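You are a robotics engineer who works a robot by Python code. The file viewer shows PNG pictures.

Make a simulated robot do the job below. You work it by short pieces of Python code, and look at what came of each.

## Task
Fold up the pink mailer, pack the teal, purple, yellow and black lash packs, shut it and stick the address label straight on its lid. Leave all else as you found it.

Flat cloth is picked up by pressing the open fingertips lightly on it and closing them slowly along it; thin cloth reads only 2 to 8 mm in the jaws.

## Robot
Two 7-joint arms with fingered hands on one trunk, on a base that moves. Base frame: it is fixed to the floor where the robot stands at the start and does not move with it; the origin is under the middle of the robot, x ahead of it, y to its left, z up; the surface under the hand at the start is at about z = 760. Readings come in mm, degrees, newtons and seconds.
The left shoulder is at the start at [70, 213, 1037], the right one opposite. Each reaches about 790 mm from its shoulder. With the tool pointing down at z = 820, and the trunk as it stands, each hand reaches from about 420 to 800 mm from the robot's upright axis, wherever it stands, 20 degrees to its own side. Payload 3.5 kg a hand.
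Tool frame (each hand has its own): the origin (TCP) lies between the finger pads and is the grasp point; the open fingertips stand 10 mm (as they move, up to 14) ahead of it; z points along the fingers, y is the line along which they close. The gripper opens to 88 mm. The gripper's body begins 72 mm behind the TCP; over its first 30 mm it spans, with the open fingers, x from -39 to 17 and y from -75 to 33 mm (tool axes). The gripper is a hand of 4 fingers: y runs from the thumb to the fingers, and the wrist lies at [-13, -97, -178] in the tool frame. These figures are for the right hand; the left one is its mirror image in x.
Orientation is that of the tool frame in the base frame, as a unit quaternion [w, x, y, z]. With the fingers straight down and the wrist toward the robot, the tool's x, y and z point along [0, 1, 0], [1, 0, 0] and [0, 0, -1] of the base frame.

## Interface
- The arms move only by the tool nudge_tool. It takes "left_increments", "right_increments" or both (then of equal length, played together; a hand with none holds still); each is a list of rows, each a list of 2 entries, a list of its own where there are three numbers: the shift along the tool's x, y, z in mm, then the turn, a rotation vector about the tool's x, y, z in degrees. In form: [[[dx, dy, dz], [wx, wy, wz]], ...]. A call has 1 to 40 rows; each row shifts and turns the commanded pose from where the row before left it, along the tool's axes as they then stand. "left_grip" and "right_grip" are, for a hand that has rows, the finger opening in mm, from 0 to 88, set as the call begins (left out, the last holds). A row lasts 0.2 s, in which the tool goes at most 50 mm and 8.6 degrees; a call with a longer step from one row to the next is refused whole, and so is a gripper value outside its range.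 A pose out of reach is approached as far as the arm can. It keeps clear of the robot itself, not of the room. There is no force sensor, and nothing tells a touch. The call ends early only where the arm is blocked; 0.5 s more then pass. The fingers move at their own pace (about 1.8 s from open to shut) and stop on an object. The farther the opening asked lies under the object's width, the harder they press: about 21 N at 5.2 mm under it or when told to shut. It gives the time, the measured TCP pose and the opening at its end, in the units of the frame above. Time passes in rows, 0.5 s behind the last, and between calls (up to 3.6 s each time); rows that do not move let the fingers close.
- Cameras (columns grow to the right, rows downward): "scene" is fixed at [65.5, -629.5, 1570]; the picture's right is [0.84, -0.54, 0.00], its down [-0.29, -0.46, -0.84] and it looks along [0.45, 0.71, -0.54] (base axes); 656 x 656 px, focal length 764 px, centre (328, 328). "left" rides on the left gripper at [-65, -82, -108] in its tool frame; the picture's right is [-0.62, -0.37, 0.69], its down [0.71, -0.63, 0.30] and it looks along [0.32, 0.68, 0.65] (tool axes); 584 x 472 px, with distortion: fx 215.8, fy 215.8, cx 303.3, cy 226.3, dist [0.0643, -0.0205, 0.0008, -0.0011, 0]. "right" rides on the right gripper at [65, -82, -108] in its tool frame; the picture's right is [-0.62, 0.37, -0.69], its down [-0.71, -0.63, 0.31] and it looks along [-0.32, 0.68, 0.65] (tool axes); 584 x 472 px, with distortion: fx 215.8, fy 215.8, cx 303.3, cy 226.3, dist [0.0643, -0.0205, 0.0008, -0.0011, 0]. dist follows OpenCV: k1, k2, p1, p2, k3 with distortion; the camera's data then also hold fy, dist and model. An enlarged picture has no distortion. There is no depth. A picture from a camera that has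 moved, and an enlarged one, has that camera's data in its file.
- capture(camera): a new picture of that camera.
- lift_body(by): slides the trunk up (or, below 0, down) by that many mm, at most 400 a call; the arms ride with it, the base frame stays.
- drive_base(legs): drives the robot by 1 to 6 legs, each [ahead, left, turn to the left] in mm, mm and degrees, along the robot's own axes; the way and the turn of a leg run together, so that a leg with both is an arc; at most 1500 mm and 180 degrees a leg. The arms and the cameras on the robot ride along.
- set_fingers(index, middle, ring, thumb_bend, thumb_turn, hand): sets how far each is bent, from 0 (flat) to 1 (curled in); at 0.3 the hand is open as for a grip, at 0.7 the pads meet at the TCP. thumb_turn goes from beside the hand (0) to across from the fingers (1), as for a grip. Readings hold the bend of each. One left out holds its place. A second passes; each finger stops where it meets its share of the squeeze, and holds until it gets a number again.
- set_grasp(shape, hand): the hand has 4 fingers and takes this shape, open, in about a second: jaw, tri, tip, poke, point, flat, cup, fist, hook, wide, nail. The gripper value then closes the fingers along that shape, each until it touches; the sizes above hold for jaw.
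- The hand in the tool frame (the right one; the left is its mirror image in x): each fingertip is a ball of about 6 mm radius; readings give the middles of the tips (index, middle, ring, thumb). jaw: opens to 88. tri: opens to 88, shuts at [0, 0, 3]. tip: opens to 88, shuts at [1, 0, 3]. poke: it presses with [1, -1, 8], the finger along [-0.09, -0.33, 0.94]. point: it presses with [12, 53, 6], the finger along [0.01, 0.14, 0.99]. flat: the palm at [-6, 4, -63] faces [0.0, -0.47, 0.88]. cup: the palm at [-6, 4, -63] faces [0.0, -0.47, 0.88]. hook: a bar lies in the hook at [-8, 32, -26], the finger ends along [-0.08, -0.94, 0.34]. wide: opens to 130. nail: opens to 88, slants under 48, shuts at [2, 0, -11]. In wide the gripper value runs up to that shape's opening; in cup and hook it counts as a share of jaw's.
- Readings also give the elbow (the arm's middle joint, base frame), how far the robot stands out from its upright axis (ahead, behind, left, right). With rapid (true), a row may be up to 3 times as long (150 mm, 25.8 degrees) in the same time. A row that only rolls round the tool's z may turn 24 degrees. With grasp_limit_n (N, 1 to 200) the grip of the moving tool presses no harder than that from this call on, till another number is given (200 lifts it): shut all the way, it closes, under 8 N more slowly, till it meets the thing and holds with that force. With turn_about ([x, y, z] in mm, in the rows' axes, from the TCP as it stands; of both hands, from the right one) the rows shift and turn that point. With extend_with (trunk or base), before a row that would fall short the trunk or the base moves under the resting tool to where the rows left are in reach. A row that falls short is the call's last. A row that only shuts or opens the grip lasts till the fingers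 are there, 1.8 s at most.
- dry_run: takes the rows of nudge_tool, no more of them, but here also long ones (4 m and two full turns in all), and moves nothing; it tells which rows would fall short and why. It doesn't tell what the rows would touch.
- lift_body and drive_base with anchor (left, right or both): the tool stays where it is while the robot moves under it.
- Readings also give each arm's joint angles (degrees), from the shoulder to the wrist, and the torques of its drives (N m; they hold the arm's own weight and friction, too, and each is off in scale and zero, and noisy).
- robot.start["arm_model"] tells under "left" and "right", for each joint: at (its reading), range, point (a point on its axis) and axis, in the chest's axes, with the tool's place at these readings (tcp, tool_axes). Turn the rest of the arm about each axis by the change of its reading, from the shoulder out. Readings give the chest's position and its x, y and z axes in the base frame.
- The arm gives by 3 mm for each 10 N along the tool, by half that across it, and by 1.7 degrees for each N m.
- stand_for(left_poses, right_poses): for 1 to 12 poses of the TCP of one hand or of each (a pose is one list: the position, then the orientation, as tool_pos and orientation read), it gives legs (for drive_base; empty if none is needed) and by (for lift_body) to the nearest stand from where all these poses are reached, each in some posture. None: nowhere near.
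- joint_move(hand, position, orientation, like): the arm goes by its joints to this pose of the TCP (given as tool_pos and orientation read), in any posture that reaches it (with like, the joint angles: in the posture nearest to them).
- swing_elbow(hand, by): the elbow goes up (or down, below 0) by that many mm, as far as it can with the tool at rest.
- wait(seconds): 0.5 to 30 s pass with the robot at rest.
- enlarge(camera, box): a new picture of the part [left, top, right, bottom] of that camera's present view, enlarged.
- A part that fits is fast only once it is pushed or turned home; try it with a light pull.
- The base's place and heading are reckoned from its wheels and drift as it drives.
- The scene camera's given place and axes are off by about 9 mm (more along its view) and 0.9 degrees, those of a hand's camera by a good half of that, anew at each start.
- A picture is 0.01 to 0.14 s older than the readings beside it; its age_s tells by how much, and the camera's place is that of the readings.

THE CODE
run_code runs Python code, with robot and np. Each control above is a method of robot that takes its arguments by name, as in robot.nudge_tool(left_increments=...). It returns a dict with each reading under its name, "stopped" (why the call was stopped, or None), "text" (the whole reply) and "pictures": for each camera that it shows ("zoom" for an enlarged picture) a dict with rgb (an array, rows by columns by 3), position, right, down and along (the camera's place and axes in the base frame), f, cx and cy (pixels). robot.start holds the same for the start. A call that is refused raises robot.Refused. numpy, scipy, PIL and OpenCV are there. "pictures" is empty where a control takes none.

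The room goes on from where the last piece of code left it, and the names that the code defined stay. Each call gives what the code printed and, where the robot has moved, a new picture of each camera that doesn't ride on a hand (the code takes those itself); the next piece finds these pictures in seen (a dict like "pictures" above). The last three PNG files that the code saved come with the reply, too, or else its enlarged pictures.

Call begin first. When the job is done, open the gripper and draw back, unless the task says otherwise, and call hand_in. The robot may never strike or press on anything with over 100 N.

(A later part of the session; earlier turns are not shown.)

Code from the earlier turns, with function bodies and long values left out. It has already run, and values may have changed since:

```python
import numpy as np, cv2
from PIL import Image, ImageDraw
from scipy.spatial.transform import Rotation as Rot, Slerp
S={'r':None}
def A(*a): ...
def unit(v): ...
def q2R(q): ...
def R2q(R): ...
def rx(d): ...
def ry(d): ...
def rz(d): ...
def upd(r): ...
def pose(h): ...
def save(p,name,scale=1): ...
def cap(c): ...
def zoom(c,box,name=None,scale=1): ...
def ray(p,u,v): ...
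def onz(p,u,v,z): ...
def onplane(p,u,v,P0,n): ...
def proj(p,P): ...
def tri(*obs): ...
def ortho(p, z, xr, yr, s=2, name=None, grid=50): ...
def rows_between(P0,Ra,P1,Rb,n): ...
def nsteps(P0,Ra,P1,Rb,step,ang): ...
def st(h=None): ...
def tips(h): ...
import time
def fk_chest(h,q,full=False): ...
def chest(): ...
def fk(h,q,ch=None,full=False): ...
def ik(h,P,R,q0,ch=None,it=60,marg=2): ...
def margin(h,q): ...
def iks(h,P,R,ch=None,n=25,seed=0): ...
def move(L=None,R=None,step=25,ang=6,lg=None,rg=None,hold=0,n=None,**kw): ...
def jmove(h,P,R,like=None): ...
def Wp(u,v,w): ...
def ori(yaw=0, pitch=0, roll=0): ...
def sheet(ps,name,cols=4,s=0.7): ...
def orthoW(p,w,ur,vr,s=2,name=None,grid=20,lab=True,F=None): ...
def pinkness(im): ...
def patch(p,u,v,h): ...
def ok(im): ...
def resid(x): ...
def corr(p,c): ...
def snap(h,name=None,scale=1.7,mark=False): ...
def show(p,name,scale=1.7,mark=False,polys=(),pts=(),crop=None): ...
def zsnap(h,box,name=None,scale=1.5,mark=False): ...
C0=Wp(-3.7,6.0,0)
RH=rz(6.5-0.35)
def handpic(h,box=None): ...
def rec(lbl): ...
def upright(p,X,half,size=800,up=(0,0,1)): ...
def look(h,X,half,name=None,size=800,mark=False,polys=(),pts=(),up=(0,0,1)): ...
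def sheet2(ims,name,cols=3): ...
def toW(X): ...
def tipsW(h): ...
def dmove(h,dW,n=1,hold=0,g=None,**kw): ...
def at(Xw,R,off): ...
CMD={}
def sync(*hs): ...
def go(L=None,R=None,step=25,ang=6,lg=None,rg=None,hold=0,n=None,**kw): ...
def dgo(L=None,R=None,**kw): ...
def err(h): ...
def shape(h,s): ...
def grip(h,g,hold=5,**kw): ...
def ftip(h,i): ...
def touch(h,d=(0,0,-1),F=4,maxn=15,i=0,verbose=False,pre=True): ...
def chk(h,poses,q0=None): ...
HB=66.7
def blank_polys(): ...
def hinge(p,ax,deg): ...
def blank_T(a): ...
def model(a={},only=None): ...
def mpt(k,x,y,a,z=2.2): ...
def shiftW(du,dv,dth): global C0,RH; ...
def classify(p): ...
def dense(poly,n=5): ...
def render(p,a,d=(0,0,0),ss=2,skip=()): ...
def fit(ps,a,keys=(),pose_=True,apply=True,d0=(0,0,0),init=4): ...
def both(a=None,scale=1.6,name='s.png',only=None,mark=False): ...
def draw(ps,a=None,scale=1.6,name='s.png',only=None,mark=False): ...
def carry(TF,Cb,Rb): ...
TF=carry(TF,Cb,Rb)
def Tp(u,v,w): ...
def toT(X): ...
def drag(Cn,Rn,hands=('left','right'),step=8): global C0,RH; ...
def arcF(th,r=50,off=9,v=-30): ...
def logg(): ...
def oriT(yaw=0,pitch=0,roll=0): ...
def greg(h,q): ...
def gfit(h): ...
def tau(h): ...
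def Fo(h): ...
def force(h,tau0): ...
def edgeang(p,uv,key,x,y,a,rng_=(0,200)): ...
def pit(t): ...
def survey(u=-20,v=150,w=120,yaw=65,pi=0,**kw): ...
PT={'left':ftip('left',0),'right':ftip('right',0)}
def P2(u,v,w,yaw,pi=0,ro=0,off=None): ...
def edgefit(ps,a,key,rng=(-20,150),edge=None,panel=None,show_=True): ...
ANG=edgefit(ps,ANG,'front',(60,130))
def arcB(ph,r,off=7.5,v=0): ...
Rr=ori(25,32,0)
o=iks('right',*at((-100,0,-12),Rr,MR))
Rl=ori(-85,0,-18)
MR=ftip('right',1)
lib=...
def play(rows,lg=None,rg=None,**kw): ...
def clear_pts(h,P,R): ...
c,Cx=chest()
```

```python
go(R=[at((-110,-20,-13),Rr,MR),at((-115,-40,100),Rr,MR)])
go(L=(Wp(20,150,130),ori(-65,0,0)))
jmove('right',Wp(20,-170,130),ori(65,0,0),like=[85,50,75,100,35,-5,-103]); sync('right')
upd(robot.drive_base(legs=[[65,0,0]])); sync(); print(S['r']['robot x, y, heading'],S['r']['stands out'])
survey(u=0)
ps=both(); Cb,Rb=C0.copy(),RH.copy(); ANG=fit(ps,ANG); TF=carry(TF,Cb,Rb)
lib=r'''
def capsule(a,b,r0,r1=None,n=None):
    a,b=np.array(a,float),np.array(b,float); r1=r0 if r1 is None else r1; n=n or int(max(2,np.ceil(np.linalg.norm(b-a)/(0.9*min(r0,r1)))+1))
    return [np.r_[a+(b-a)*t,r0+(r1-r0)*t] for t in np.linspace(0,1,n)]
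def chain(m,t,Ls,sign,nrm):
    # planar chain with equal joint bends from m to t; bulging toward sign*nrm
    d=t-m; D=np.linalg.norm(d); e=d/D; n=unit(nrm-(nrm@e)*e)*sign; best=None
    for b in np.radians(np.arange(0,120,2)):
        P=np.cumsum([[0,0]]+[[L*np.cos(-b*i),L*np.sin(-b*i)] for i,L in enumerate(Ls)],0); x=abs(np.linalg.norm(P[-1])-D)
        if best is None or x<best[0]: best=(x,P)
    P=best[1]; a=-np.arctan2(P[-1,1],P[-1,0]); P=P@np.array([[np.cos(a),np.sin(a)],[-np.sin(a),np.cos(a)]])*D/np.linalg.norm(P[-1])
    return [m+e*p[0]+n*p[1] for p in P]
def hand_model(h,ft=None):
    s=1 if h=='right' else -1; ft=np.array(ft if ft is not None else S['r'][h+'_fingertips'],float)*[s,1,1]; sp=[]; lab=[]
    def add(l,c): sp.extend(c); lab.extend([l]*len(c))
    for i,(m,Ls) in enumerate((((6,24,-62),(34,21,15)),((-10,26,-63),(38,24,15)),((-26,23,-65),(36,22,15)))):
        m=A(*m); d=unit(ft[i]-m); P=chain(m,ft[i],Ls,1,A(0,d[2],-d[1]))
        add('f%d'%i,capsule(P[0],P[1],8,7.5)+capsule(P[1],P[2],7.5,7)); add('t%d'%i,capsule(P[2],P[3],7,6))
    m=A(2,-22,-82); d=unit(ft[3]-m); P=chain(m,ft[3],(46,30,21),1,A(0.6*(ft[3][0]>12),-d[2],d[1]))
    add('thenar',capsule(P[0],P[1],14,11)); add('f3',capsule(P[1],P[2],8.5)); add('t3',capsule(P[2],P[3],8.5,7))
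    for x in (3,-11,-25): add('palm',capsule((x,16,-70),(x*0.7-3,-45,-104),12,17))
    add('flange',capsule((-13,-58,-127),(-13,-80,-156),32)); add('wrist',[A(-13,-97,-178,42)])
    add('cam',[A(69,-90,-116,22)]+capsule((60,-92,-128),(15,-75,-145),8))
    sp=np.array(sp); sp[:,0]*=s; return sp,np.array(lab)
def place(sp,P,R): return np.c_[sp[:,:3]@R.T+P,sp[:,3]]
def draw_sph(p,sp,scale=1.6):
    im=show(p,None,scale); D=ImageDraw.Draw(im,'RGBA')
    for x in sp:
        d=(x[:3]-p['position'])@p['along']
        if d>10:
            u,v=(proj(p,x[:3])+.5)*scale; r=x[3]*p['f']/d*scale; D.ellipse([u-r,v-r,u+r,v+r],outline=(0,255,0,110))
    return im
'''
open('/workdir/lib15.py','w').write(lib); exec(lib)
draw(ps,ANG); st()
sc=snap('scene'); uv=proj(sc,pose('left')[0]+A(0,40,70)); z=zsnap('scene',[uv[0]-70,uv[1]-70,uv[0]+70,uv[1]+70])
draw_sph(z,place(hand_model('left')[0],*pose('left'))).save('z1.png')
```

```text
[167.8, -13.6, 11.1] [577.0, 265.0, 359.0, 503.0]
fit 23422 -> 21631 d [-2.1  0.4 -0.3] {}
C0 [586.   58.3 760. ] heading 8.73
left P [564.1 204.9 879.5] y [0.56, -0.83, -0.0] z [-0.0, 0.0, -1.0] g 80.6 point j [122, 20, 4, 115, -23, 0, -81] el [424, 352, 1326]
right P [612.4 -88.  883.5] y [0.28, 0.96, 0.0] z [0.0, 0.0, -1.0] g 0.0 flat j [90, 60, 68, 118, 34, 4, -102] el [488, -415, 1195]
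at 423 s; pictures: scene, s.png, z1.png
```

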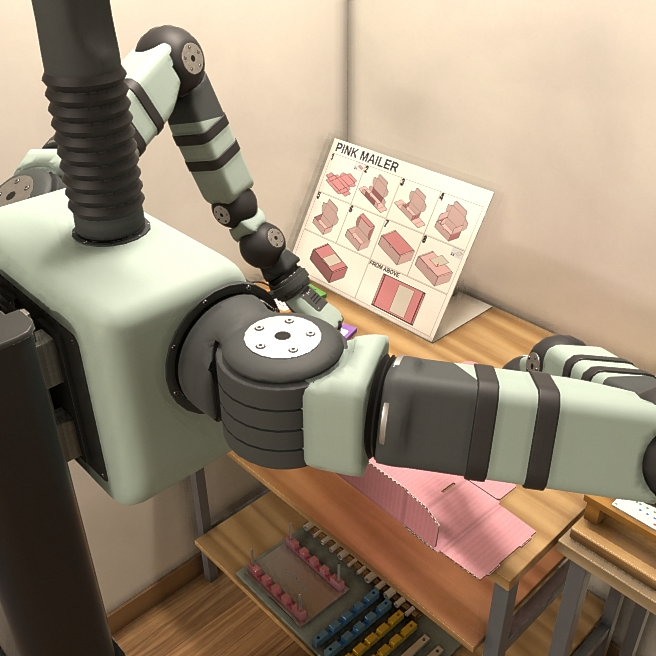

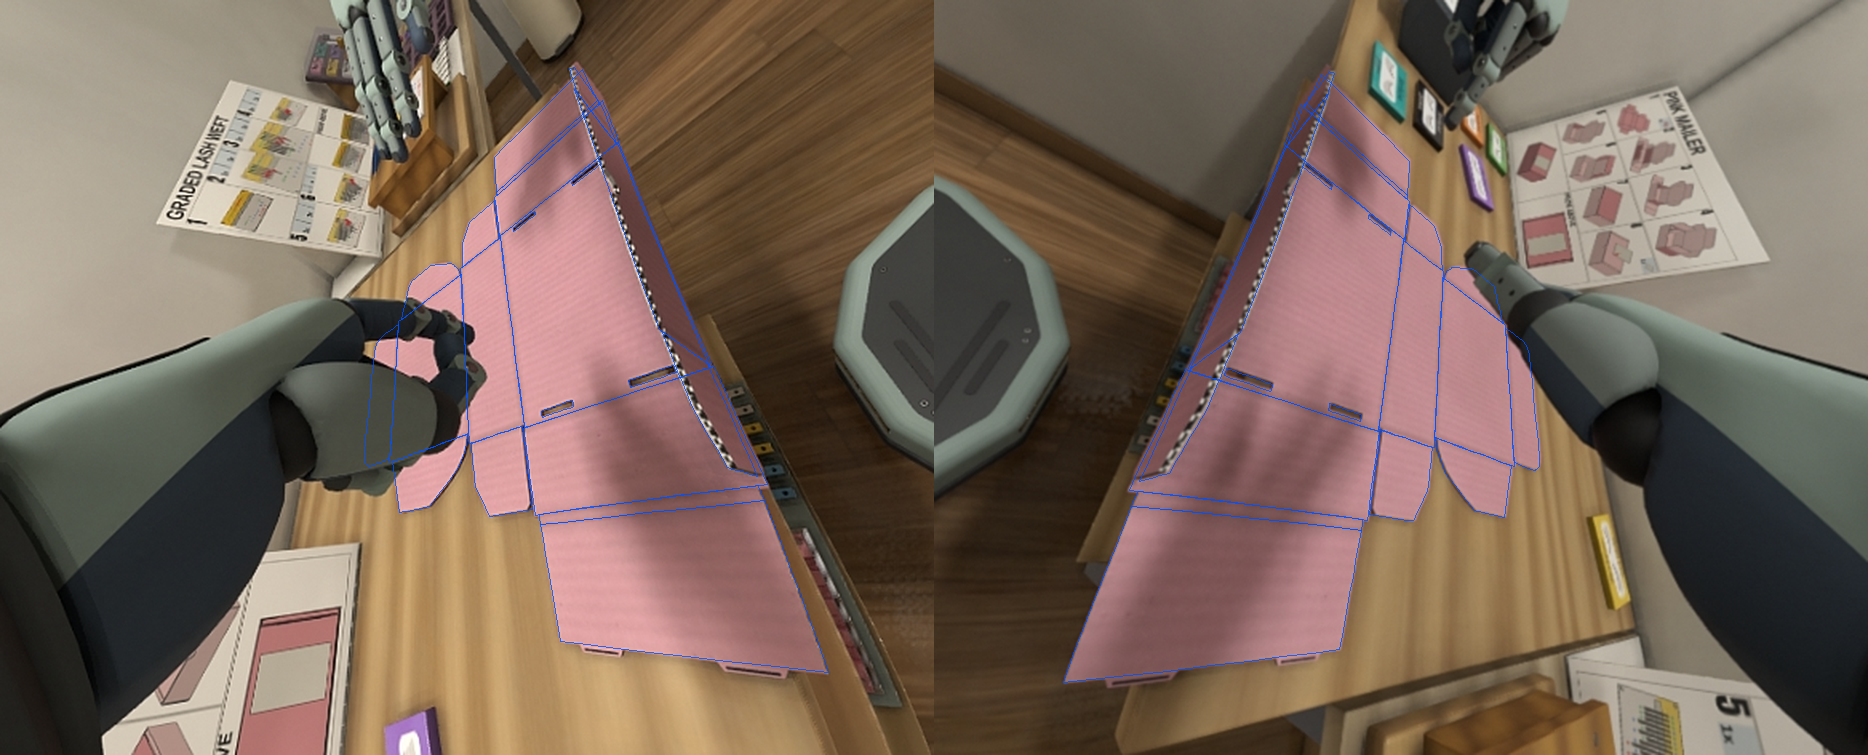

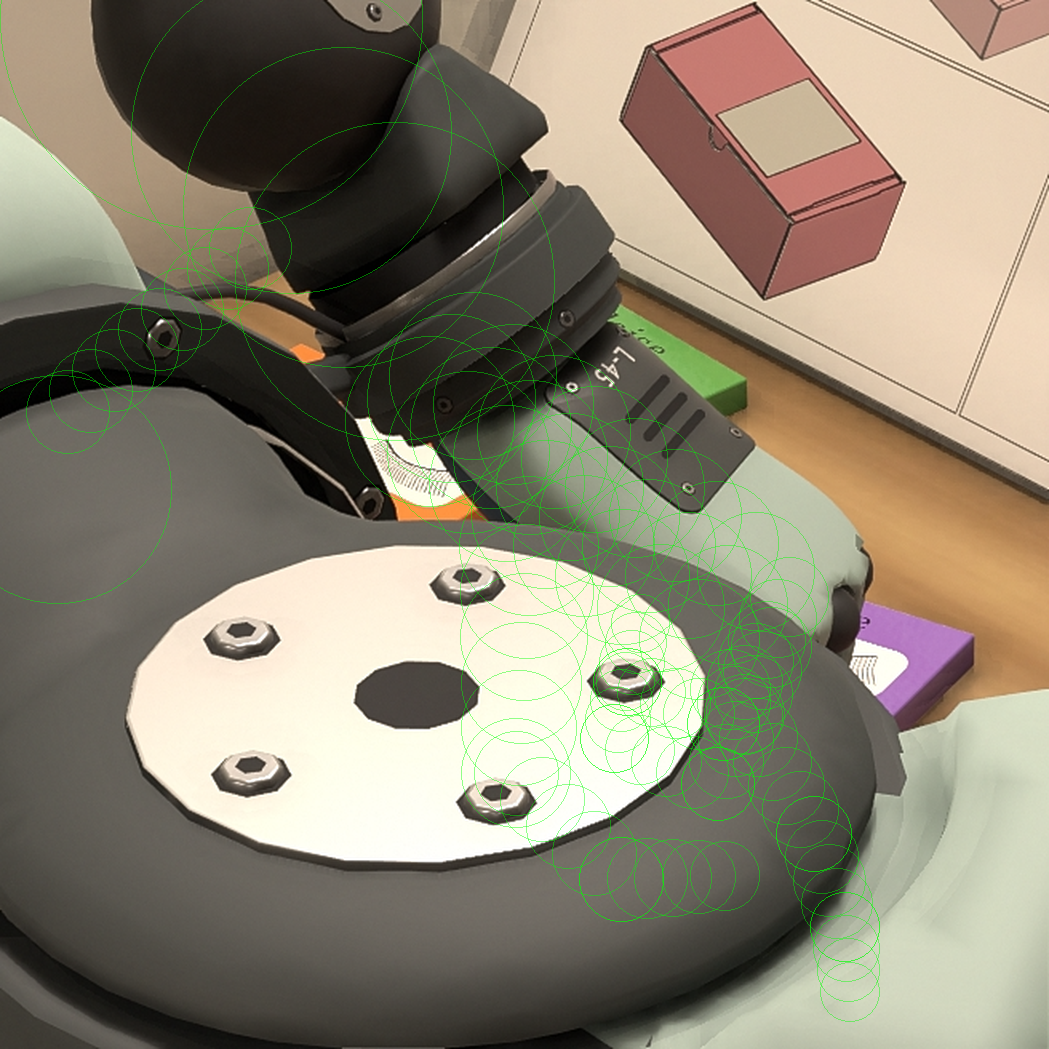

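```python
lib=r'''
from matplotlib.path import Path as MPath
'''
lib=r'''
def poly_dist(Q,pl):
    pl=np.array(pl,float); a=pl; b=np.roll(pl,-1,0); d=b-a; q=Q[:,None,:2]-a[None]
    t=np.clip((q*d).sum(-1)/(d*d).sum(-1),0,1); e=np.linalg.norm(q-t[...,None]*d,axis=-1).min(1)
    cr=d[None,:,0]*q[...,1]-d[None,:,1]*q[...,0]; ins=(cr>=0).all(1)|(cr<=0).all(1)
    return np.hypot(np.where(ins,0,e),Q[:,2]-1.2)-1
def box_dist(X,lo,hi): return np.linalg.norm(np.maximum(np.maximum(A(*lo)-X,X-A(*hi)),0),axis=1)
OBS={'table':((-150,-257,-35),(402,590,0)),'nbr':((-52,-900,-35),(402,-262,12)),'wood':((-15,-520,0),(200,-275,80)),'board2':((205,-700,0),(402,-268,330)),
     'board':((208,172,0),(402,592,90)),'boardU':((245,172,0),(402,592,330)),'wall':((412,-900,0),(500,900,900)),'lwall':((-900,615,-700),(500,700,900)),'disp':((-80,452,0),(35,565,82)),'packs':((-110,285,0),(205,555,15))}
def clearance(sp,lab,a,G=None,skip=(),thr=6,obs=True):
    out={}; Xw=toW(sp[:,:3]); T=blank_T(a)
    for k,pl in blank_polys().items():
        if k[:2] in('s1','s2'): continue
        M=T[k] if G is None else G(k,T[k]); Q=(Xw-M[:3,3])@M[:3,:3]; d=poly_dist(Q,pl)-sp[:,3]
        for l in set(lab[d<thr]):
            if l not in skip: out[(l,k)]=round(float(d[lab==l].min()))
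    if obs:
        Xt=toT(sp[:,:3])
        for k,(lo,hi) in OBS.items():
            d=box_dist(Xt,lo,hi)-sp[:,3]
            for l in set(lab[d<thr]):
                if not(l in skip and k=='table'): out[(l,k)]=round(float(d[lab==l].min()))
    return {str(k[0])+'/'+k[1]:v for k,v in sorted(out.items(),key=lambda t:t[1])}
def hh(s1,s2): return float((np.linalg.norm(s1[:,None,:3]-s2[None,:,:3],axis=-1)-s1[:,None,3]-s2[None,:,3]).min())
def test(h,PR,a,ft=None,q0=None,G=None,skip=(),thr=6,lbl='',other=None):
    sp,lab=hand_model(h,ft); W=place(sp,*PR); q,e=ik(h,*PR,q0 if q0 is not None else S['r'][h+'_joint angles'])
    print(lbl,h[0],'e%.0f m%.0f'%(e,margin(h,q)),np.round(q).astype(int).tolist(),clearance(W,lab,a,G,skip,thr),'' if other is None else 'hh %.0f'%hh(W,other)); return q,W
'''
open('/workdir/lib16.py','w').write(lib); exec(lib)
FT={'point':{'left':S['r']['left_fingertips']},'flat':{'right':S['r']['right_fingertips']}}
for k in FT:
    h=list(FT[k])[0]; FT[k]['left' if h=='right' else 'right']=(np.array(FT[k][h])*[-1,1,1]).tolist()
for ph in (40,45,50):
  G=lambda k,T: hinge((HB,0,1.2),(0,1,0),ph)@T
  for yaw,pi,ro in ((-90,0,-15),(-90,-10,-15),(-100,0,-12),(-100,-10,-20)):
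    test('left',at((84,15,8),ori(yaw,pi,ro),PT['left']),{**ANG,'back':ph},G=G,skip=('t0',),thr=15,lbl=(ph,yaw,pi,ro),q0=[77,10,50,40,10,-40,-100])
for yaw in (30,45):
    o=iks('right',*at((-95,-10,-12),ori(yaw,32,0),MR)); print([(round(m),np.round(q).astype(int).tolist(),np.round(e).astype(int).tolist()) for m,q,e in o[:2]])
p=ps[1]; im=draw_sph(p,place(hand_model('left')[0],*pose('left')),3).crop((700,0,1500,600)); im.save('z1.png')
```

```text
(40, -90, 0, -15) l e0 m25 [73, 2, 41, 27, 11, -63, -104] {'f0/back': 13, 'f0/table': 15} 
(40, -90, -10, -15) l e0 m22 [79, -1, 37, 33, 18, -58, -102] {'f0/back': 13} 
(40, -100, 0, -12) l e7 m17 [71, -2, 34, 19, 0, -70, -102] {'f0/back': 13} 
(40, -100, -10, -20) l e22 m3 [67, -9, 24, 5, 0, -81, -90] {'f0/back': 12, 'f0/table': 15} 
(45, -90, 0, -15) l e0 m25 [73, 2, 41, 27, 11, -63, -104] {'f0/back': 13, 'f0/table': 15} 
(45, -90, -10, -15) l e0 m22 [79, -1, 37, 33, 18, -58, -102] {'f0/back': 13} 
(45, -100, 0, -12) l e7 m17 [71, -2, 34, 19, 0, -70, -102] {'f0/back': 13} 
(45, -100, -10, -20) l e22 m3 [67, -9, 24, 5, 0, -81, -90] {'f0/back': 12, 'f0/table': 15} 
(50, -90, 0, -15) l e0 m25 [73, 2, 41, 27, 11, -63, -104] {'cam/feL': 11, 'f0/back': 13, 'f0/table': 15} 
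(50, -90, -10, -15) l e0 m22 [79, -1, 37, 33, 18, -58, -102] {'f0/back': 13, 'cam/feL': 13} 
(50, -100, 0, -12) l e7 m17 [71, -2, 34, 19, 0, -70, -102] {'f0/back': 13} 
(50, -100, -10, -20) l e22 m3 [67, -9, 24, 5, 0, -81, -90] {'f0/back': 12, 'f0/table': 15} 
[(20, [3, 32, 81, 91, -63, 7, -152], [313, -336, 941]), (19, [5, 31, 79, 91, -65, 8, -151], [319, -334, 941])]
[(27, [16, 40, 73, 94, -51, 2, -145], [366, -367, 971]), (24, [11, 41, 80, 95, -47, 0, -148], [351, -373, 970])]
at 423 s; pictures: z1.png
```

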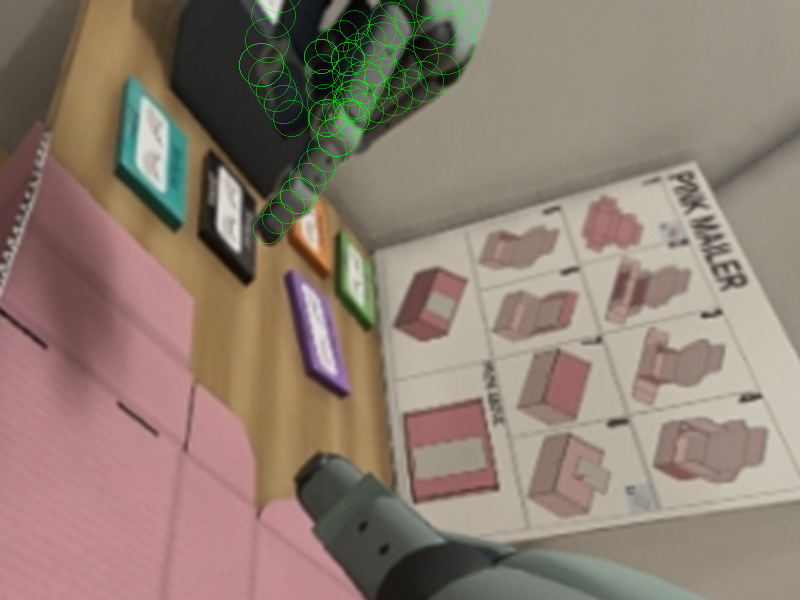

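```python
Rl=ori(-88,-5,-15)
go(L=[at((86,20,90),Rl,PT['left']),at((86,15,15),Rl,PT['left'])],hold=1)
tl=touch('left',F=12,i=0,maxn=20)
Rr=ori(35,32,0)
go(R=at((-90,-70,140),ori(55,10,0),MR))
jmove('right',*at((-105,-40,100),Rr,MR),like=[14,40,85,115,-60,20,-160]); sync('right'); MR=ftip('right',1)
go(R=[at((-100,-5,-13),Rr,MR),at(arcB(0,128,13,10),Rr,MR)],hold=1); print(tipsW('right'),Fo('right')); st()
for a0,a1 in ((0,10),(10,25)):
    go(R=[at(arcB(t,127-t*0.2,7,10),Rr,MR) for t in np.arange(a0+2.5,a1+1,2.5)],step=8); print(a1,tipsW('right')[1],Fo('right'),Fo('left'))
ps=both()
```

```text
touch left tip [87.6 15.6  8.1] F [  1.1  -0.7 -12.2] err [ 1.5 -0.1  3.7]
NOTE ['right hand out of reach, approached as far as the arm can: row 7 (row 7: joint 4 at its end (1 is at the shoulder); short by 12.0 mm and 1.0 degrees)']
Traceback (most recent call last):
  File "code43", line 6, in <module>
    go(R=at((-90,-70,140),ori(55,10,0),MR))
    ~~^^^^^^^^^^^^^^^^^^^^^^^^^^^^^^^^^^^^^
RuntimeError: stopped: None
at 435 s; pictures: scene
```

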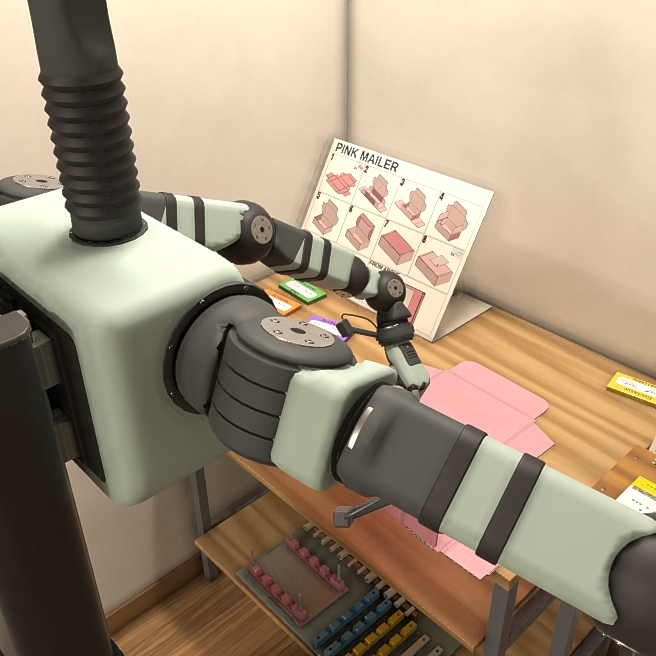

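```python
st(); print(tipsW('right')[1])
q=S['r']['right_joint angles']
for X,o in (((-100,-70,110),(55,20,0)),((-110,-50,70),(48,30,0)),((-100,-5,-13),(42,32,0)),(arcB(0,128,13,10),(42,32,0)),(arcB(25,122,7,10),(42,30,0)),(arcB(50,117,7,10),(42,25,0))):
    q,_=test('right',at(X,ori(*o),MR),ANG,q0=q,lbl=np.round(X))
```

```text
left P [671.  141.2 768.8] y [0.18, -0.98, -0.06] z [-0.27, 0.01, -0.96] g 0.0 point j [75, 1, 24, 30, -19, -60, -74] el [470, 254, 1107]
right P [475.2 -95.7 868.9] y [0.42, 0.89, 0.16] z [0.07, 0.15, -0.99] g 0.0 flat j [69, 78, 62, 144, 5, 28, -121] el [403, -476, 1166]
[-77.6 -69.7 139.6]
[-100  -70  110] r e0 m10 [51, 74, 54, 134, -27, 14, -143] {} 
[-110  -50   70] r e0 m22 [33, 56, 54, 119, -55, 7, -150] {} 
[-100   -5  -13] r e0 m21 [21, 35, 60, 91, -63, 9, -142] {} 
[-61.  10. -12.] r e0 m26 [25, 33, 62, 89, -58, 11, -138] {'t2/table': 3, 'f2/base': 4, 'f2/front': 4, 't1/base': 5, 't2/base': 5, 'f1/base': 5, 't1/front': 5, 't2/front': 5, 'f1/front': 5} 
[-47.  10.  46.] r e0 m28 [33, 40, 61, 108, -55, 20, -144] {'f1/front': -8, 'f2/front': -6, 't0/front': -4, 't1/front': -3, 't2/front': 3} 
[-14.  10.  86.] r e0 m25 [43, 45, 63, 119, -44, 32, -140] {}
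at 435 s; pictures: none, as the robot has not moved
```

```python
Rr=ori(42,32,0)
go(R=[at((-100,-70,110),ori(55,20,0),MR),at((-110,-50,70),ori(48,30,0),MR),at((-100,-5,-13),Rr,MR),at(arcB(0,128,13,20),Rr,MR)],hold=1); print(tipsW('right'),Fo('right')); st()
for a0,a1 in ((0,10),(10,25)):
    go(R=[at(arcB(t,127-t*0.2,7,20),Rr,MR) for t in np.arange(a0+2.5,a1+1,2.5)],step=8); print(a1,tipsW('right')[1],Fo('right'),Fo('left'))
ps=both()
```

```text
[[ -80.2   26.4  -11.9]
 [ -60.8   19.1  -10.6]
 [ -54.1   -1.2  -11.4]
 [-124.5   19.6  -12.5]] [0.2 0.6 0.1]
left P [671.  140.9 768.6] y [0.18, -0.98, -0.06] z [-0.27, 0.01, -0.96] g 0.0 point j [75, 1, 24, 30, -19, -60, -74] el [470, 254, 1107]
right P [473.7  21.5 688.4] y [0.54, 0.66, 0.53] z [0.33, 0.41, -0.85] g 0.0 flat j [24, 33, 65, 90, -56, 11, -140] el [396, -333, 963]
10 [-56.5  20.2  15.5] [0.6 1.6 1.4] [  0.5   1.1 -14.1]
25 [-47.9  20.   44.8] [2.8 2.  1.6] [  0.2   0.4 -14.8]
at 442 s; pictures: scene, s.png
```

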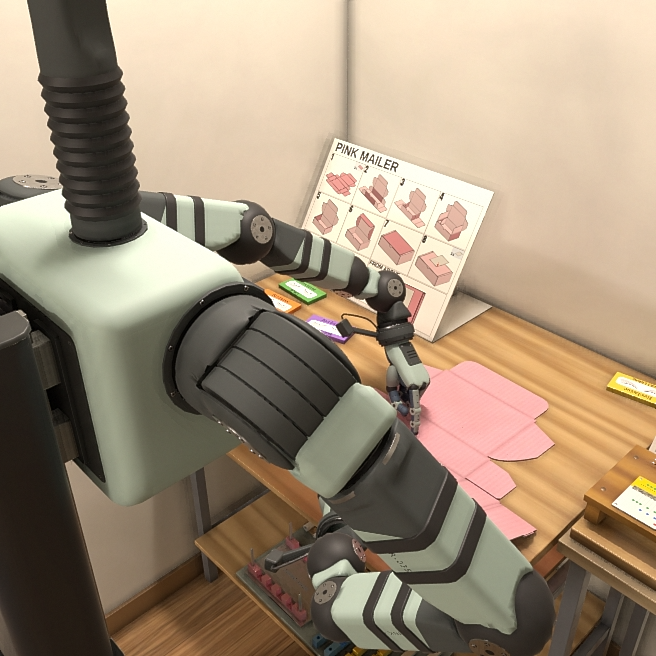

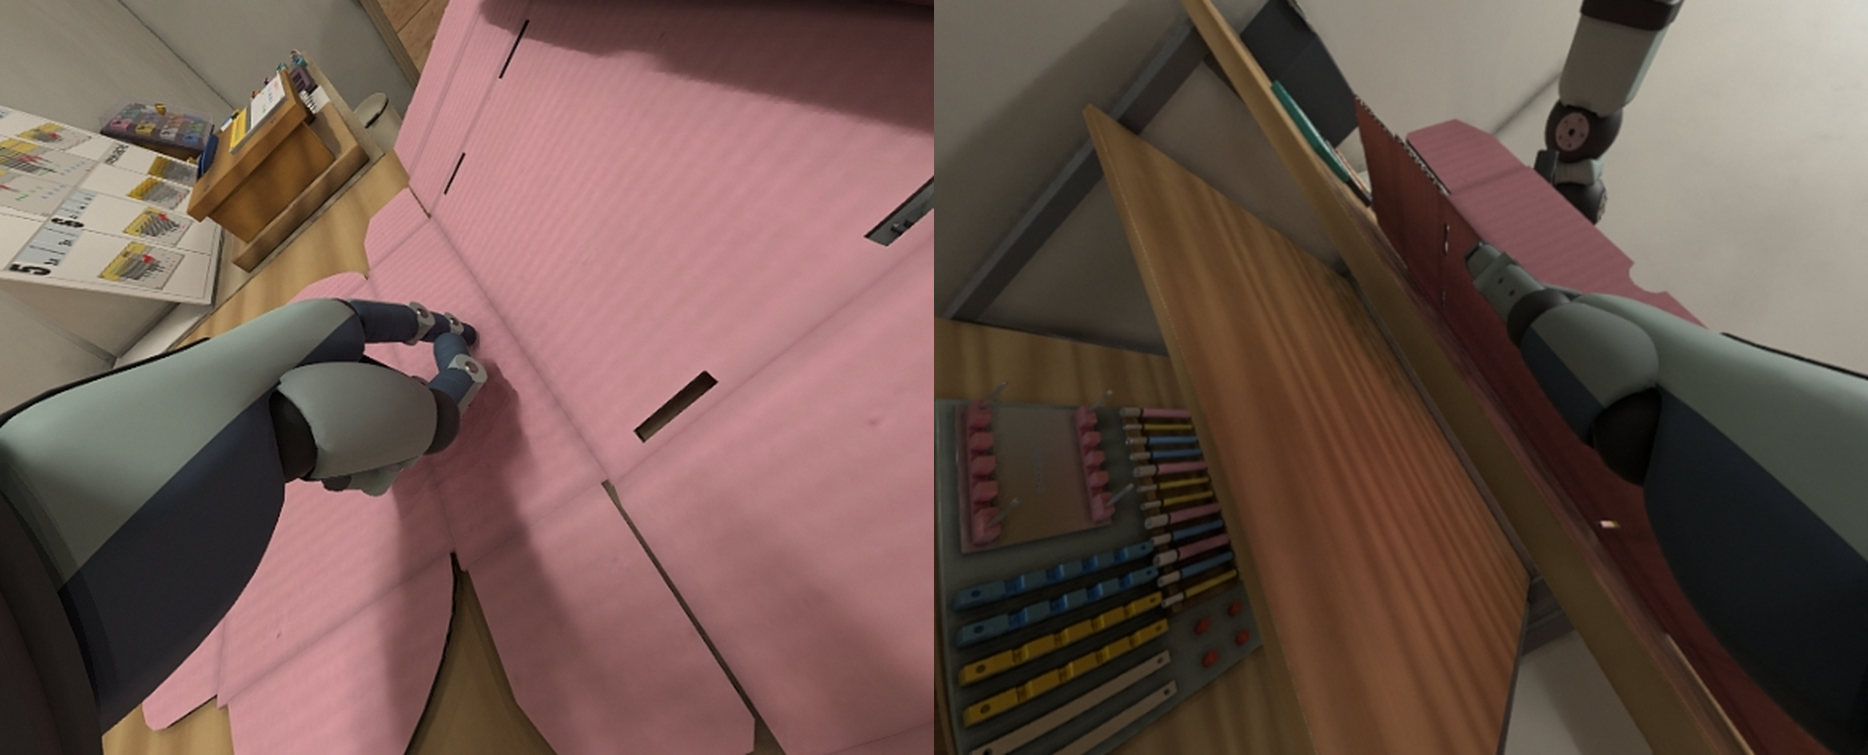

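```python
for a0,a1 in ((25,40),(40,45),(45,50)):
    go(R=[at(arcB(t,127-t*0.2,7,20),Rr,MR) for t in np.arange(a0+2.5,a1+1,2.5)],step=8); print(a1,tipsW('right')[1],Fo('right'),Fo('left'))
p1=snap('right'); p0=snap('left')
upd(robot.wait(seconds=10)); print(Fo('right'))
go(R=[at(arcB(t,127-t*0.2,7,20),Rr,MR) for t in np.arange(45,-1,-5)]+[at(arcB(0,130,13,20),Rr,MR)],step=8,hold=1)
p2=snap('right')
dgo(L=(0,0,20),step=3); dgo(L=(0,10,60),R=(-35,-15,0))
go(R=[at((-110,-50,70),ori(48,30,0),MR),at((-100,-70,110),ori(55,20,0),MR)])
survey(u=20)
ps=both(); ANG=fit(ps,{**ANG,'back':15},keys=['back']); sheet2([show(p,None,1.3) for p in (p0,p1)]+[show(p,None,1.3,polys=model(ANG)) for p in ps],'s.png',2)
```

```text
40 [-28.8  20.4  70.9] [ 1.1 -0.8  3. ] [  0.2   1.5 -14.3]
45 [-21.5  19.9  78.9] [2.6 2.1 1.9] [  0.2   1.5 -14.3]
50 [-13.5  20.6  88.5] [3.  1.3 0.6] [  0.4   1.3 -15. ]
[0.9 0.6 1.8]
fit 75098 -> 33488 d [50.  -0.3  4.5] {'back': -8}
C0 [635.5  65.5 760. ] heading 13.25
at 468 s; pictures: scene, s.png
```

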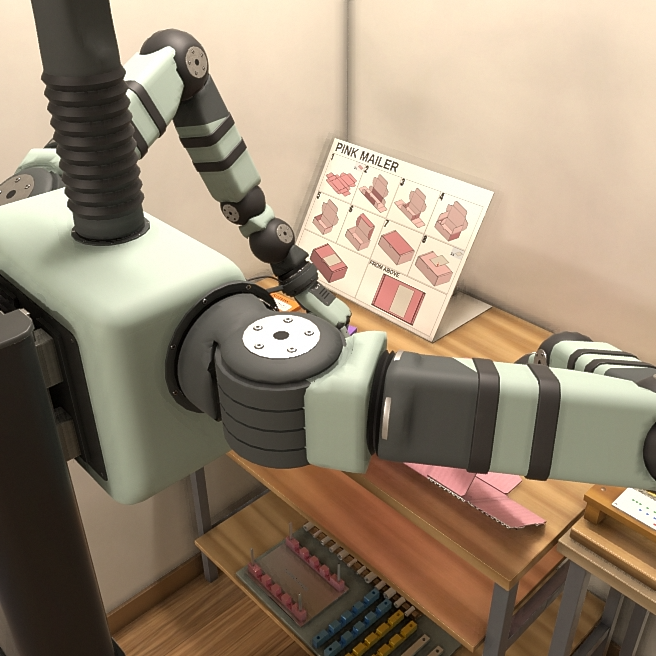

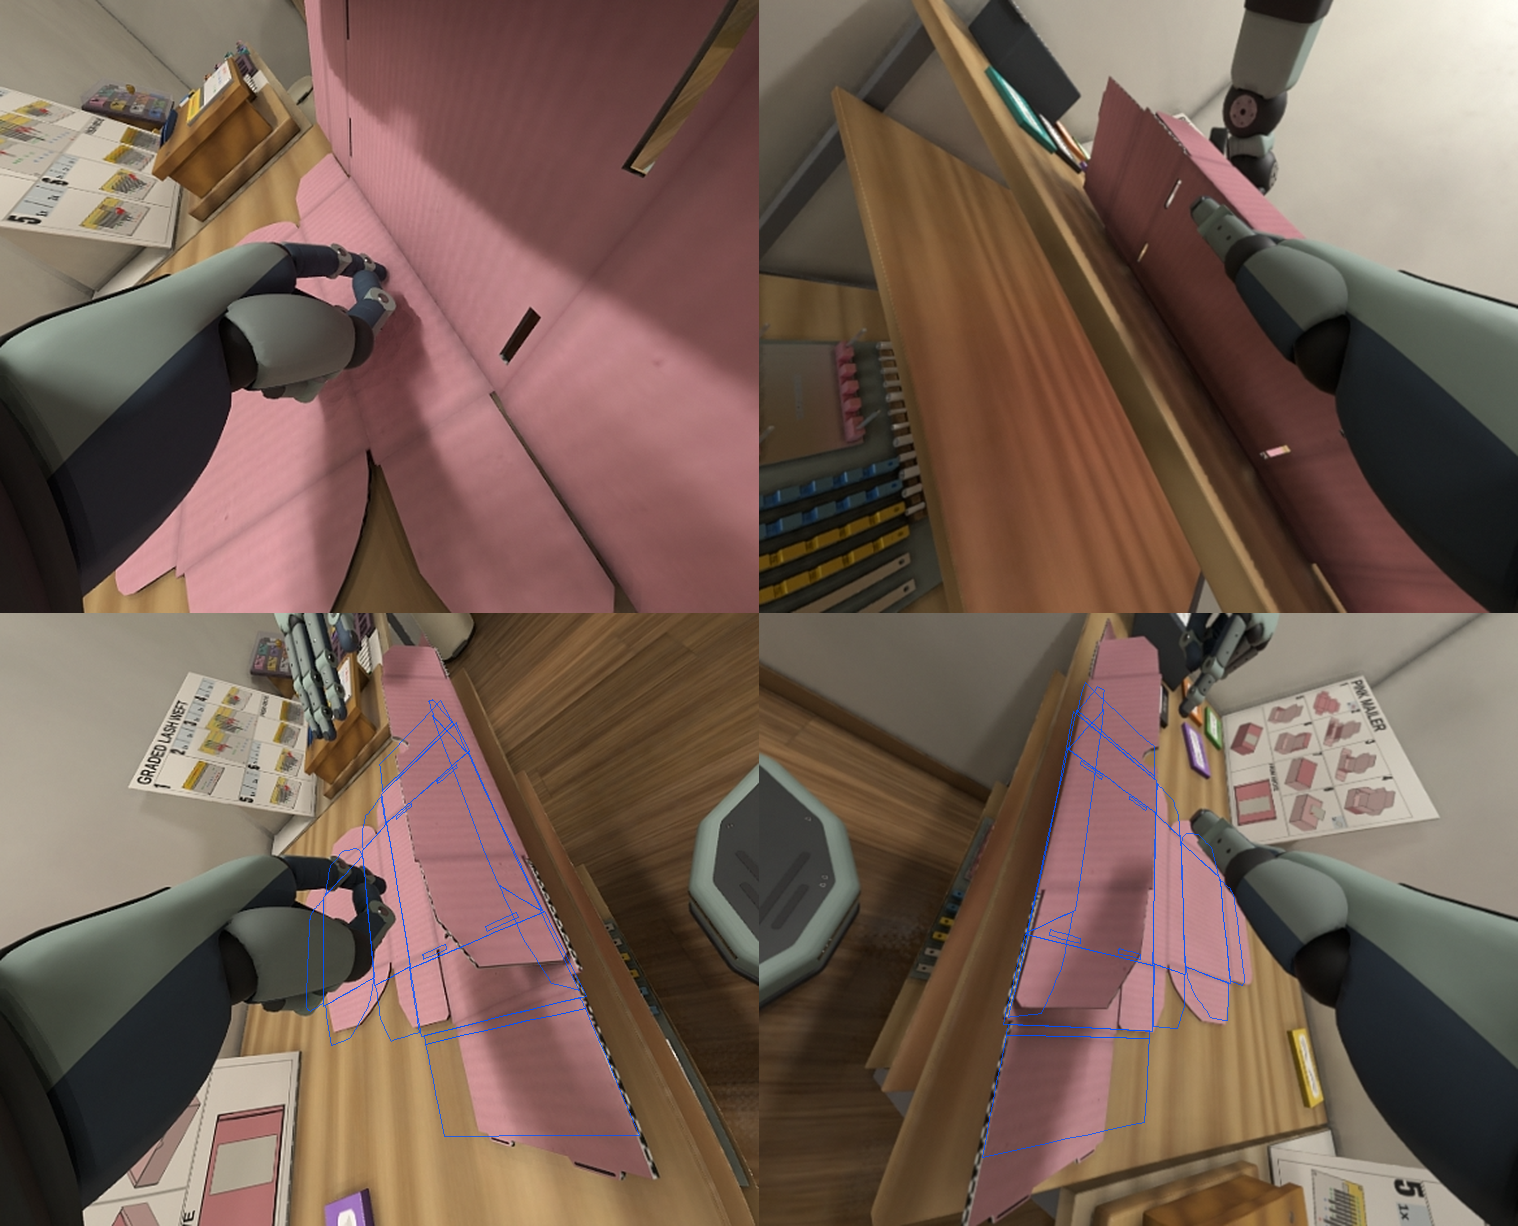

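```python
lib=r'''
_bT=blank_T
def blank_T(a):
    if a.get('tilt',0):
        G=hinge((HB,0,1.2),(0,1,0),a['tilt']); return {k:G@T for k,T in _bT({**a,'back':a['tilt']+a.get('back',0)}).items()}
    return _bT(a)
'''
open('/workdir/lib17.py','w').write(lib); exec(lib)
C0=A(586,58.3,760); RH=rz(8.73)
ANG=fit(ps,{'front':95,'tilt':30},keys=['tilt','front']); draw(ps,ANG); print(tipsW('left'),tipsW('right'))
```

```text
fit 43432 -> 16050 d [ 9.8 -5.3  3.1] {'tilt': 34, 'front': 91}
C0 [596.5  54.5 760. ] heading 11.8
[[ 29.6 104.8 118. ]
 [ 26.  165.5 165.7]
 [ 37.6 173.2 171. ]
 [ 16.9 126.9 140.9]] [[ 30.9 -70.6 140.9]
 [ 51.7 -71.2 138. ]
 [ 65.1 -87.2 139.8]
 [ -5.9 -87.5 160.2]]
at 468 s; pictures: s.png
```

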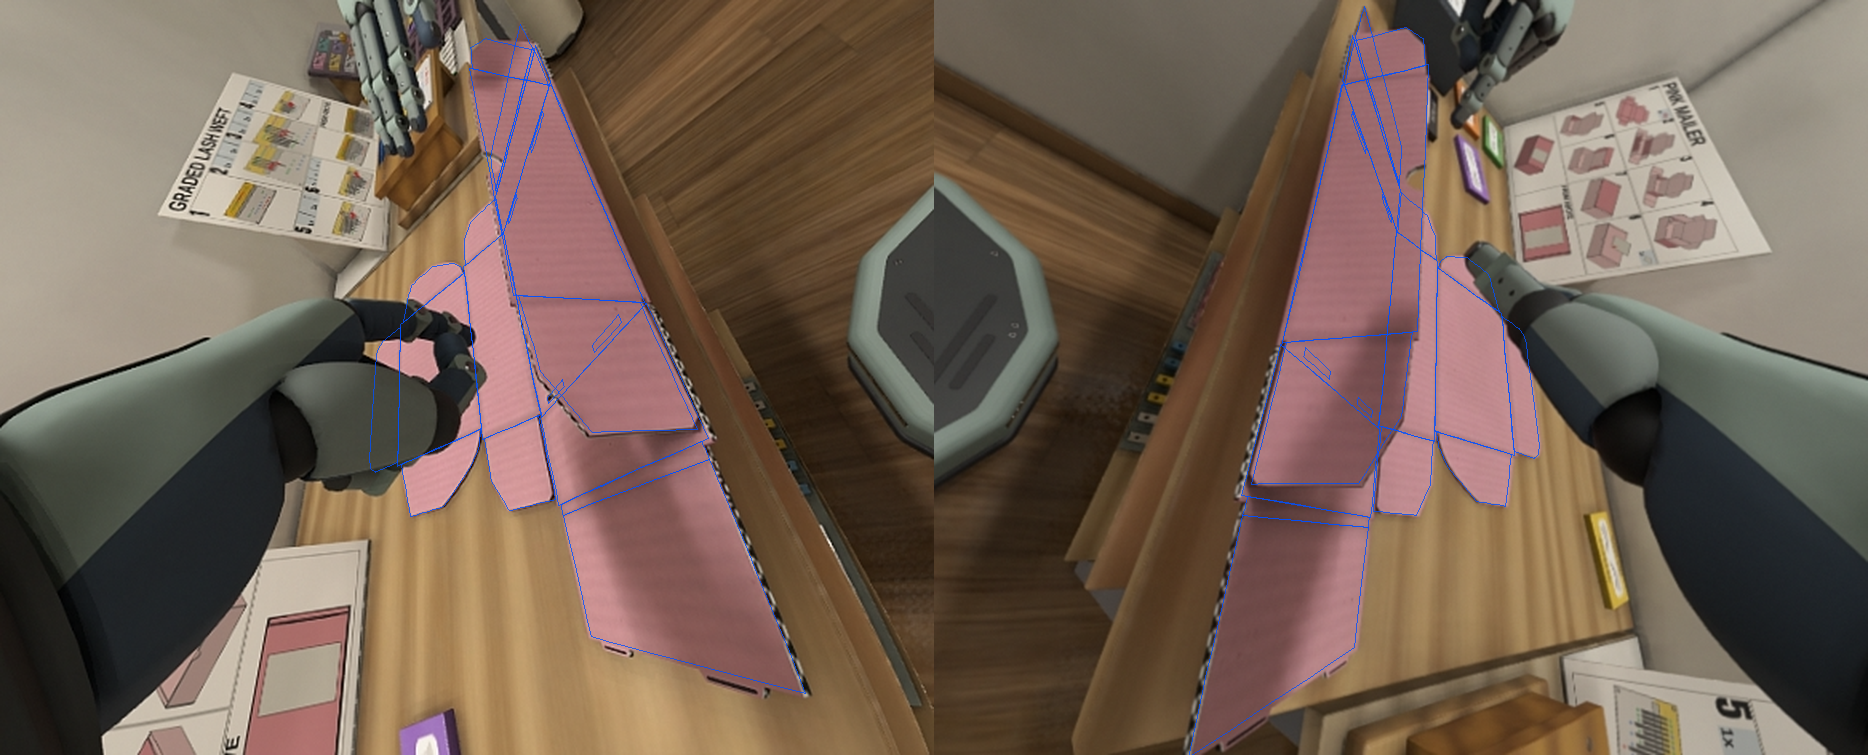

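```python
dgo(L=(0,40,40),R=(0,-60,50))
Rl=ori(-80,-5,0)
def arcBin(ph,r,v,off=9): 
    t=np.radians(ph); return (HB-r*np.cos(t)+off*np.sin(t), v, 1+r*np.sin(t)+off*np.cos(t))
q=None
for ph in (34,17,0): q,_=test('left',at(arcBin(ph,80,195),Rl,PT['left']),{**ANG,'tilt':ph,'back':34-ph},q0=q,thr=12)
go(L=[at((15,200,140),Rl,PT['left']),at(arcBin(38,80,195),Rl,PT['left'])])
go(L=[at(arcBin(t,80,195),Rl,PT['left']) for t in np.arange(34,-1,-3.4)],step=8,hold=2); print(Fo('left'),tipsW('left')[0])
dgo(L=(0,0,20),step=5); dgo(L=(0,0,70))
shape('right','point'); survey(u=0,v=175,w=130)
ps=both(); ANG=fit(ps,{'front':91,'back':30},keys=['back']); ANG=edgefit(ps,ANG,'front',(60,130)); draw(ps,ANG); print(toT(C0))
```

```text
l e0 m47 [111, 24, -4, 97, -28, -18, -95] {'t0/innerL': 2, 'f3/innerL': 10, 't3/innerL': 10} 
 l e0 m47 [107, 24, -3, 97, -28, -15, -97] {'t0/innerL': 2} 
 l e0 m48 [103, 25, -2, 95, -29, -13, -98] {'t0/innerL': 2, 't0/table': 4} 
[0.  0.3 0.4] [-12.1 197.5   9.4]
fit 21161 -> 20246 d [-0.9  1.1  0.2] {'back': 32}
C0 [595.4  55.4 760. ] heading 12.03
front 99.0 each [98.5 99.5] [16.1 15. ]
[-95.    1.9   0. ]
at 479 s; pictures: scene, s.png
```

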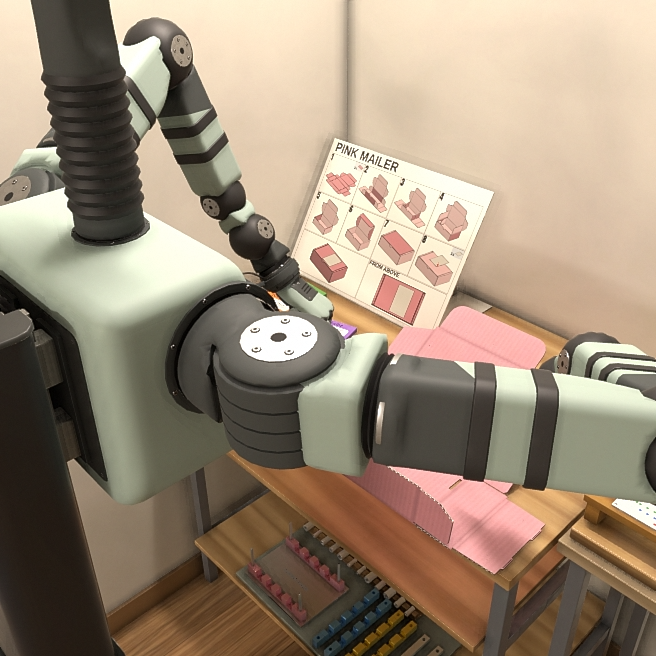

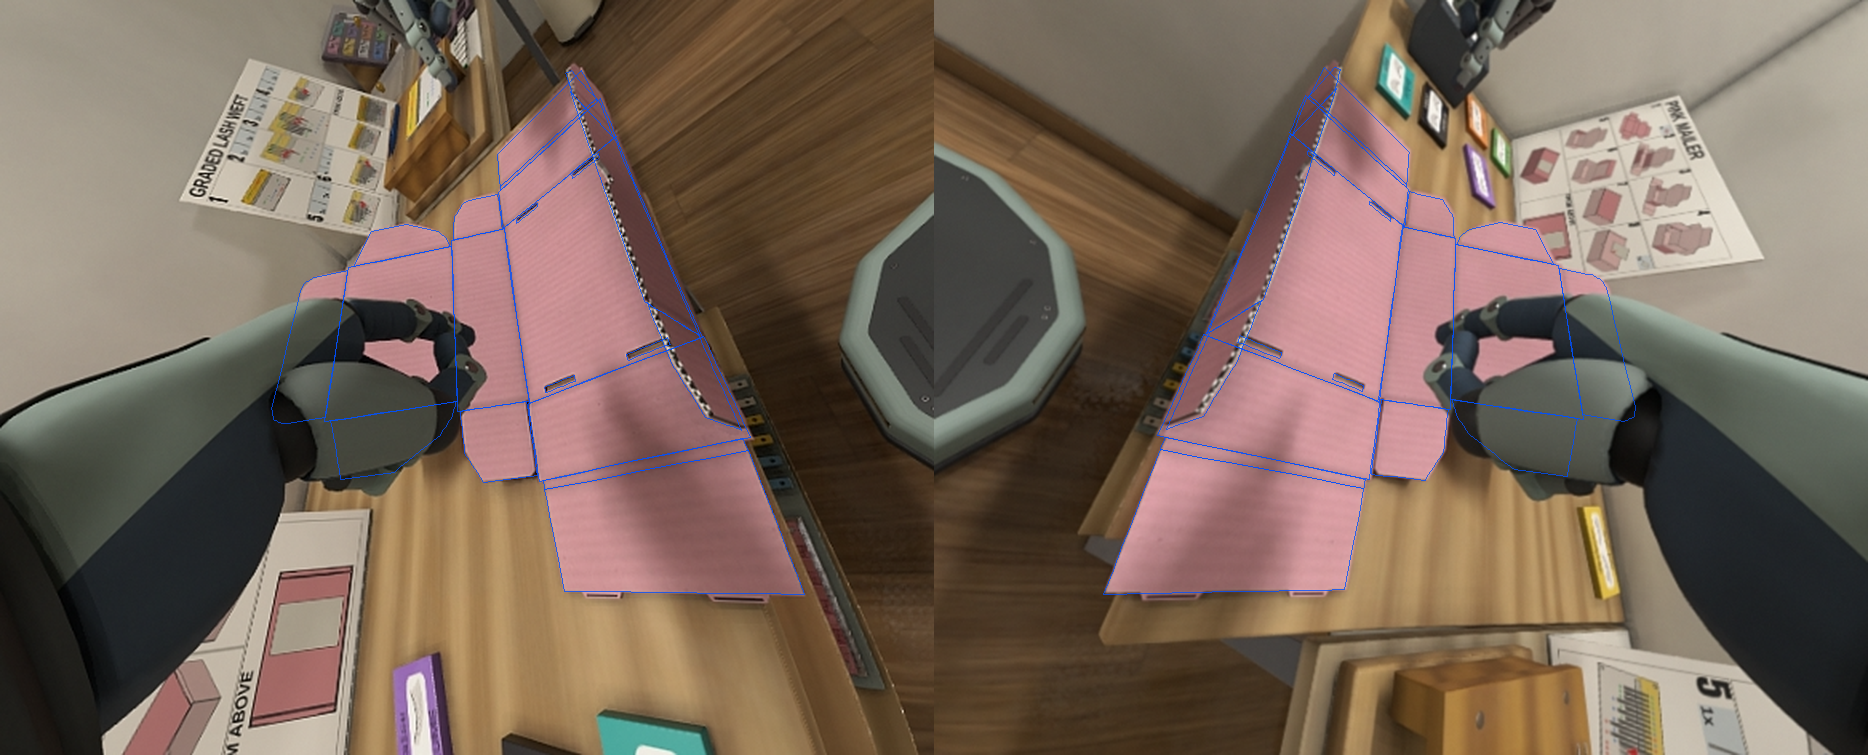

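```python
lib=r'''
def cmin(sp,lab,a,tipl,soft=(),G=None):
    Xw=toW(sp[:,:3]); T=blank_T(a); m=~np.isin(lab,tipl); hard=99; sf=99
    for k,pl in blank_polys().items():
        if k[:2] in('s1','s2'): continue
        M=T[k]; Q=(Xw-M[:3,3])@M[:3,:3]; d=poly_dist(Q,pl)-sp[:,3]
        dd=min(d[m].min(),d[~m].min()+4)
        if k in soft: sf=min(sf,dd)
        else: hard=min(hard,dd)
    Xt=toT(sp[:,:3]); ob=min((box_dist(Xt,lo,hi)-sp[:,3]).min() for lo,hi in OBS.values())
    return hard,sf,ob
'''
open('/workdir/lib18.py','w').write(lib); exec(lib)
FT['point']['right']=S['r']['right_fingertips']; PT['right']=ftip('right',0)
def arcK(th,r,v,off=7.3):
    t=np.radians(th); return (HB+r*np.cos(t)+off*np.sin(t), v, 1.2+r*np.sin(t)-off*np.cos(t))
sp,lab=hand_model('right'); q0=S['r']['right_joint angles']
import itertools
t0=time.time()
for th,rs in ((30,(90,120)),(45,(75,100)),(60,(55,80)),(80,(55,)),(110,(55,))):
  for r_ in rs:
    res=[]
    for yaw,pi,ro in itertools.product((80,95,110),(-10,10,30,45,60),(-20,0,20,40,60)):
        PR=at(arcK(th,r_,-78),ori(yaw,pi,ro),PT['right']); hard,sf,ob=cmin(place(sp,*PR),lab,{'front':97,'back':th},['t0'],soft=('beR','dustR'))
        if hard>1 and sf>-6 and ob>5:
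            q,e=ik('right',*PR,q0)
            if e<1: res.append((round(min(hard,sf+3,ob-3)),round(margin('right',q)),yaw,pi,ro))
    res.sort(reverse=True); print(th,r_,res[:10])
print(time.time()-t0)
```

```text
30 90 []
30 120 []
45 75 []
45 100 []
60 55 []
60 80 []
80 55 []
110 55 [(4, 40, 95, -10, 0), (4, 31, 95, -10, 20), (4, 26, 110, -10, 0), (4, 25, 110, 10, 0), (4, 19, 95, 10, 20), (4, 17, 110, -10, 20), (4, 12, 80, -10, 40), (3, 36, 95, 10, 0), (2, 40, 80, -10, 20), (2, 18, 110, 10, -20)]
1.9425592422485352
at 479 s; pictures: none, as the robot has not moved
```

```python
FT['poke']={'right':[[1.8,0.6,2.3],[-7.3,-3.0,-40.1],[-20.9,-5.3,-47.1],[5.2,-1.7,-33.8]]}
FT['nail']={'right':[[0.8,28.0,-10.2],[-6.8,-3.4,-39.5],[-21.0,-6.3,-47.2],[0.7,-28.8,-10.1]]}
FT['jaw']={'right':[[5,49,2],[-9,50,3],[-23,50,0],[0,-50,1]]}
for k in ('poke','nail','jaw'): FT[k]['left']=(np.array(FT[k]['right'])*[-1,1,1]).tolist()
for th,rs in ((32,(100,130)),(50,(75,110)),(70,(55,90)),(90,(55,))):
  for r_ in rs:
    res=[]
    for shp,fi in (('point',0),('flat',0),('flat',1)):
      sp,lab=hand_model('right',FT[shp]['right'])
      for yaw,pi,ro in itertools.product((70,90,105,120),(-10,10,25,40,55),(-20,0,20,40,60)):
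        PR=at(arcK(th,r_,-85),ori(yaw,pi,ro),FT[shp]['right'][fi]); hard,sf,ob=cmin(place(sp,*PR),lab,{'front':97,'back':th},['t0','t1','t2'] if shp=='flat' else ['t0'],soft=('beR','dustR'))
        if hard>-2 and ob>3:
            q,e=ik('right',*PR,q0)
            if e<1: res.append((round(min(hard,sf+3,ob-3)),round(hard),round(sf),round(ob),round(margin('right',q)),shp,fi,yaw,pi,ro))
    res.sort(reverse=True); print(th,r_,res[:5])
```

```text
32 100 [(-1, -1, 6, 42, 32, 'point', 0, 90, -10, -20), (-1, -1, 5, 42, 19, 'point', 0, 105, -10, -20), (-1, -1, 3, 42, 45, 'point', 0, 70, 10, -20), (-1, -1, 1, 42, 11, 'point', 0, 120, -10, -20), (-2, -2, 7, 42, 51, 'point', 0, 70, -10, -20)]
32 130 [(-1, -1, 6, 58, 32, 'point', 0, 90, -10, -20), (-1, -1, 5, 58, 20, 'point', 0, 105, -10, -20), (-1, -1, 3, 58, 46, 'point', 0, 70, 10, -20), (-2, -2, 7, 58, 51, 'point', 0, 70, -10, -20), (-2, -2, 0, 39, 34, 'point', 0, 90, 10, -20)]
50 75 []
50 110 []
70 55 [(1, 1, -2, 39, 10, 'flat', 0, 120, -10, 0), (0, 0, -2, 16, 10, 'flat', 1, 105, 10, 0), (-1, -1, -3, 32, 16, 'flat', 0, 90, -10, 20), (-1, -1, -4, 20, 14, 'flat', 0, 70, -10, 40), (-3, -2, -6, 36, 31, 'flat', 1, 70, -10, 40)]
70 90 [(0, 0, -3, 11, 23, 'flat', 0, 90, 25, 0), (-1, -1, -3, 65, 17, 'flat', 0, 90, -10, 20), (-1, -1, -3, 30, 19, 'flat', 1, 70, 10, 40), (-1, -1, -4, 12, 37, 'flat', 1, 90, 25, 0), (-4, 1, -7, 48, 17, 'flat', 1, 105, 10, 0)]
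90 55 [(4, 4, 5, 50, 9, 'point', 0, 105, -10, 20), (4, 4, 1, 50, 12, 'point', 0, 90, 10, 20), (2, 2, 3, 49, 29, 'point', 0, 105, 10, 0), (2, 2, 1, 50, 6, 'flat', 0, 120, -10, -20), (2, 2, 0, 26, 32, 'flat', 0, 70, -10, 40)]
at 479 s; pictures: none, as the robot has not moved
```

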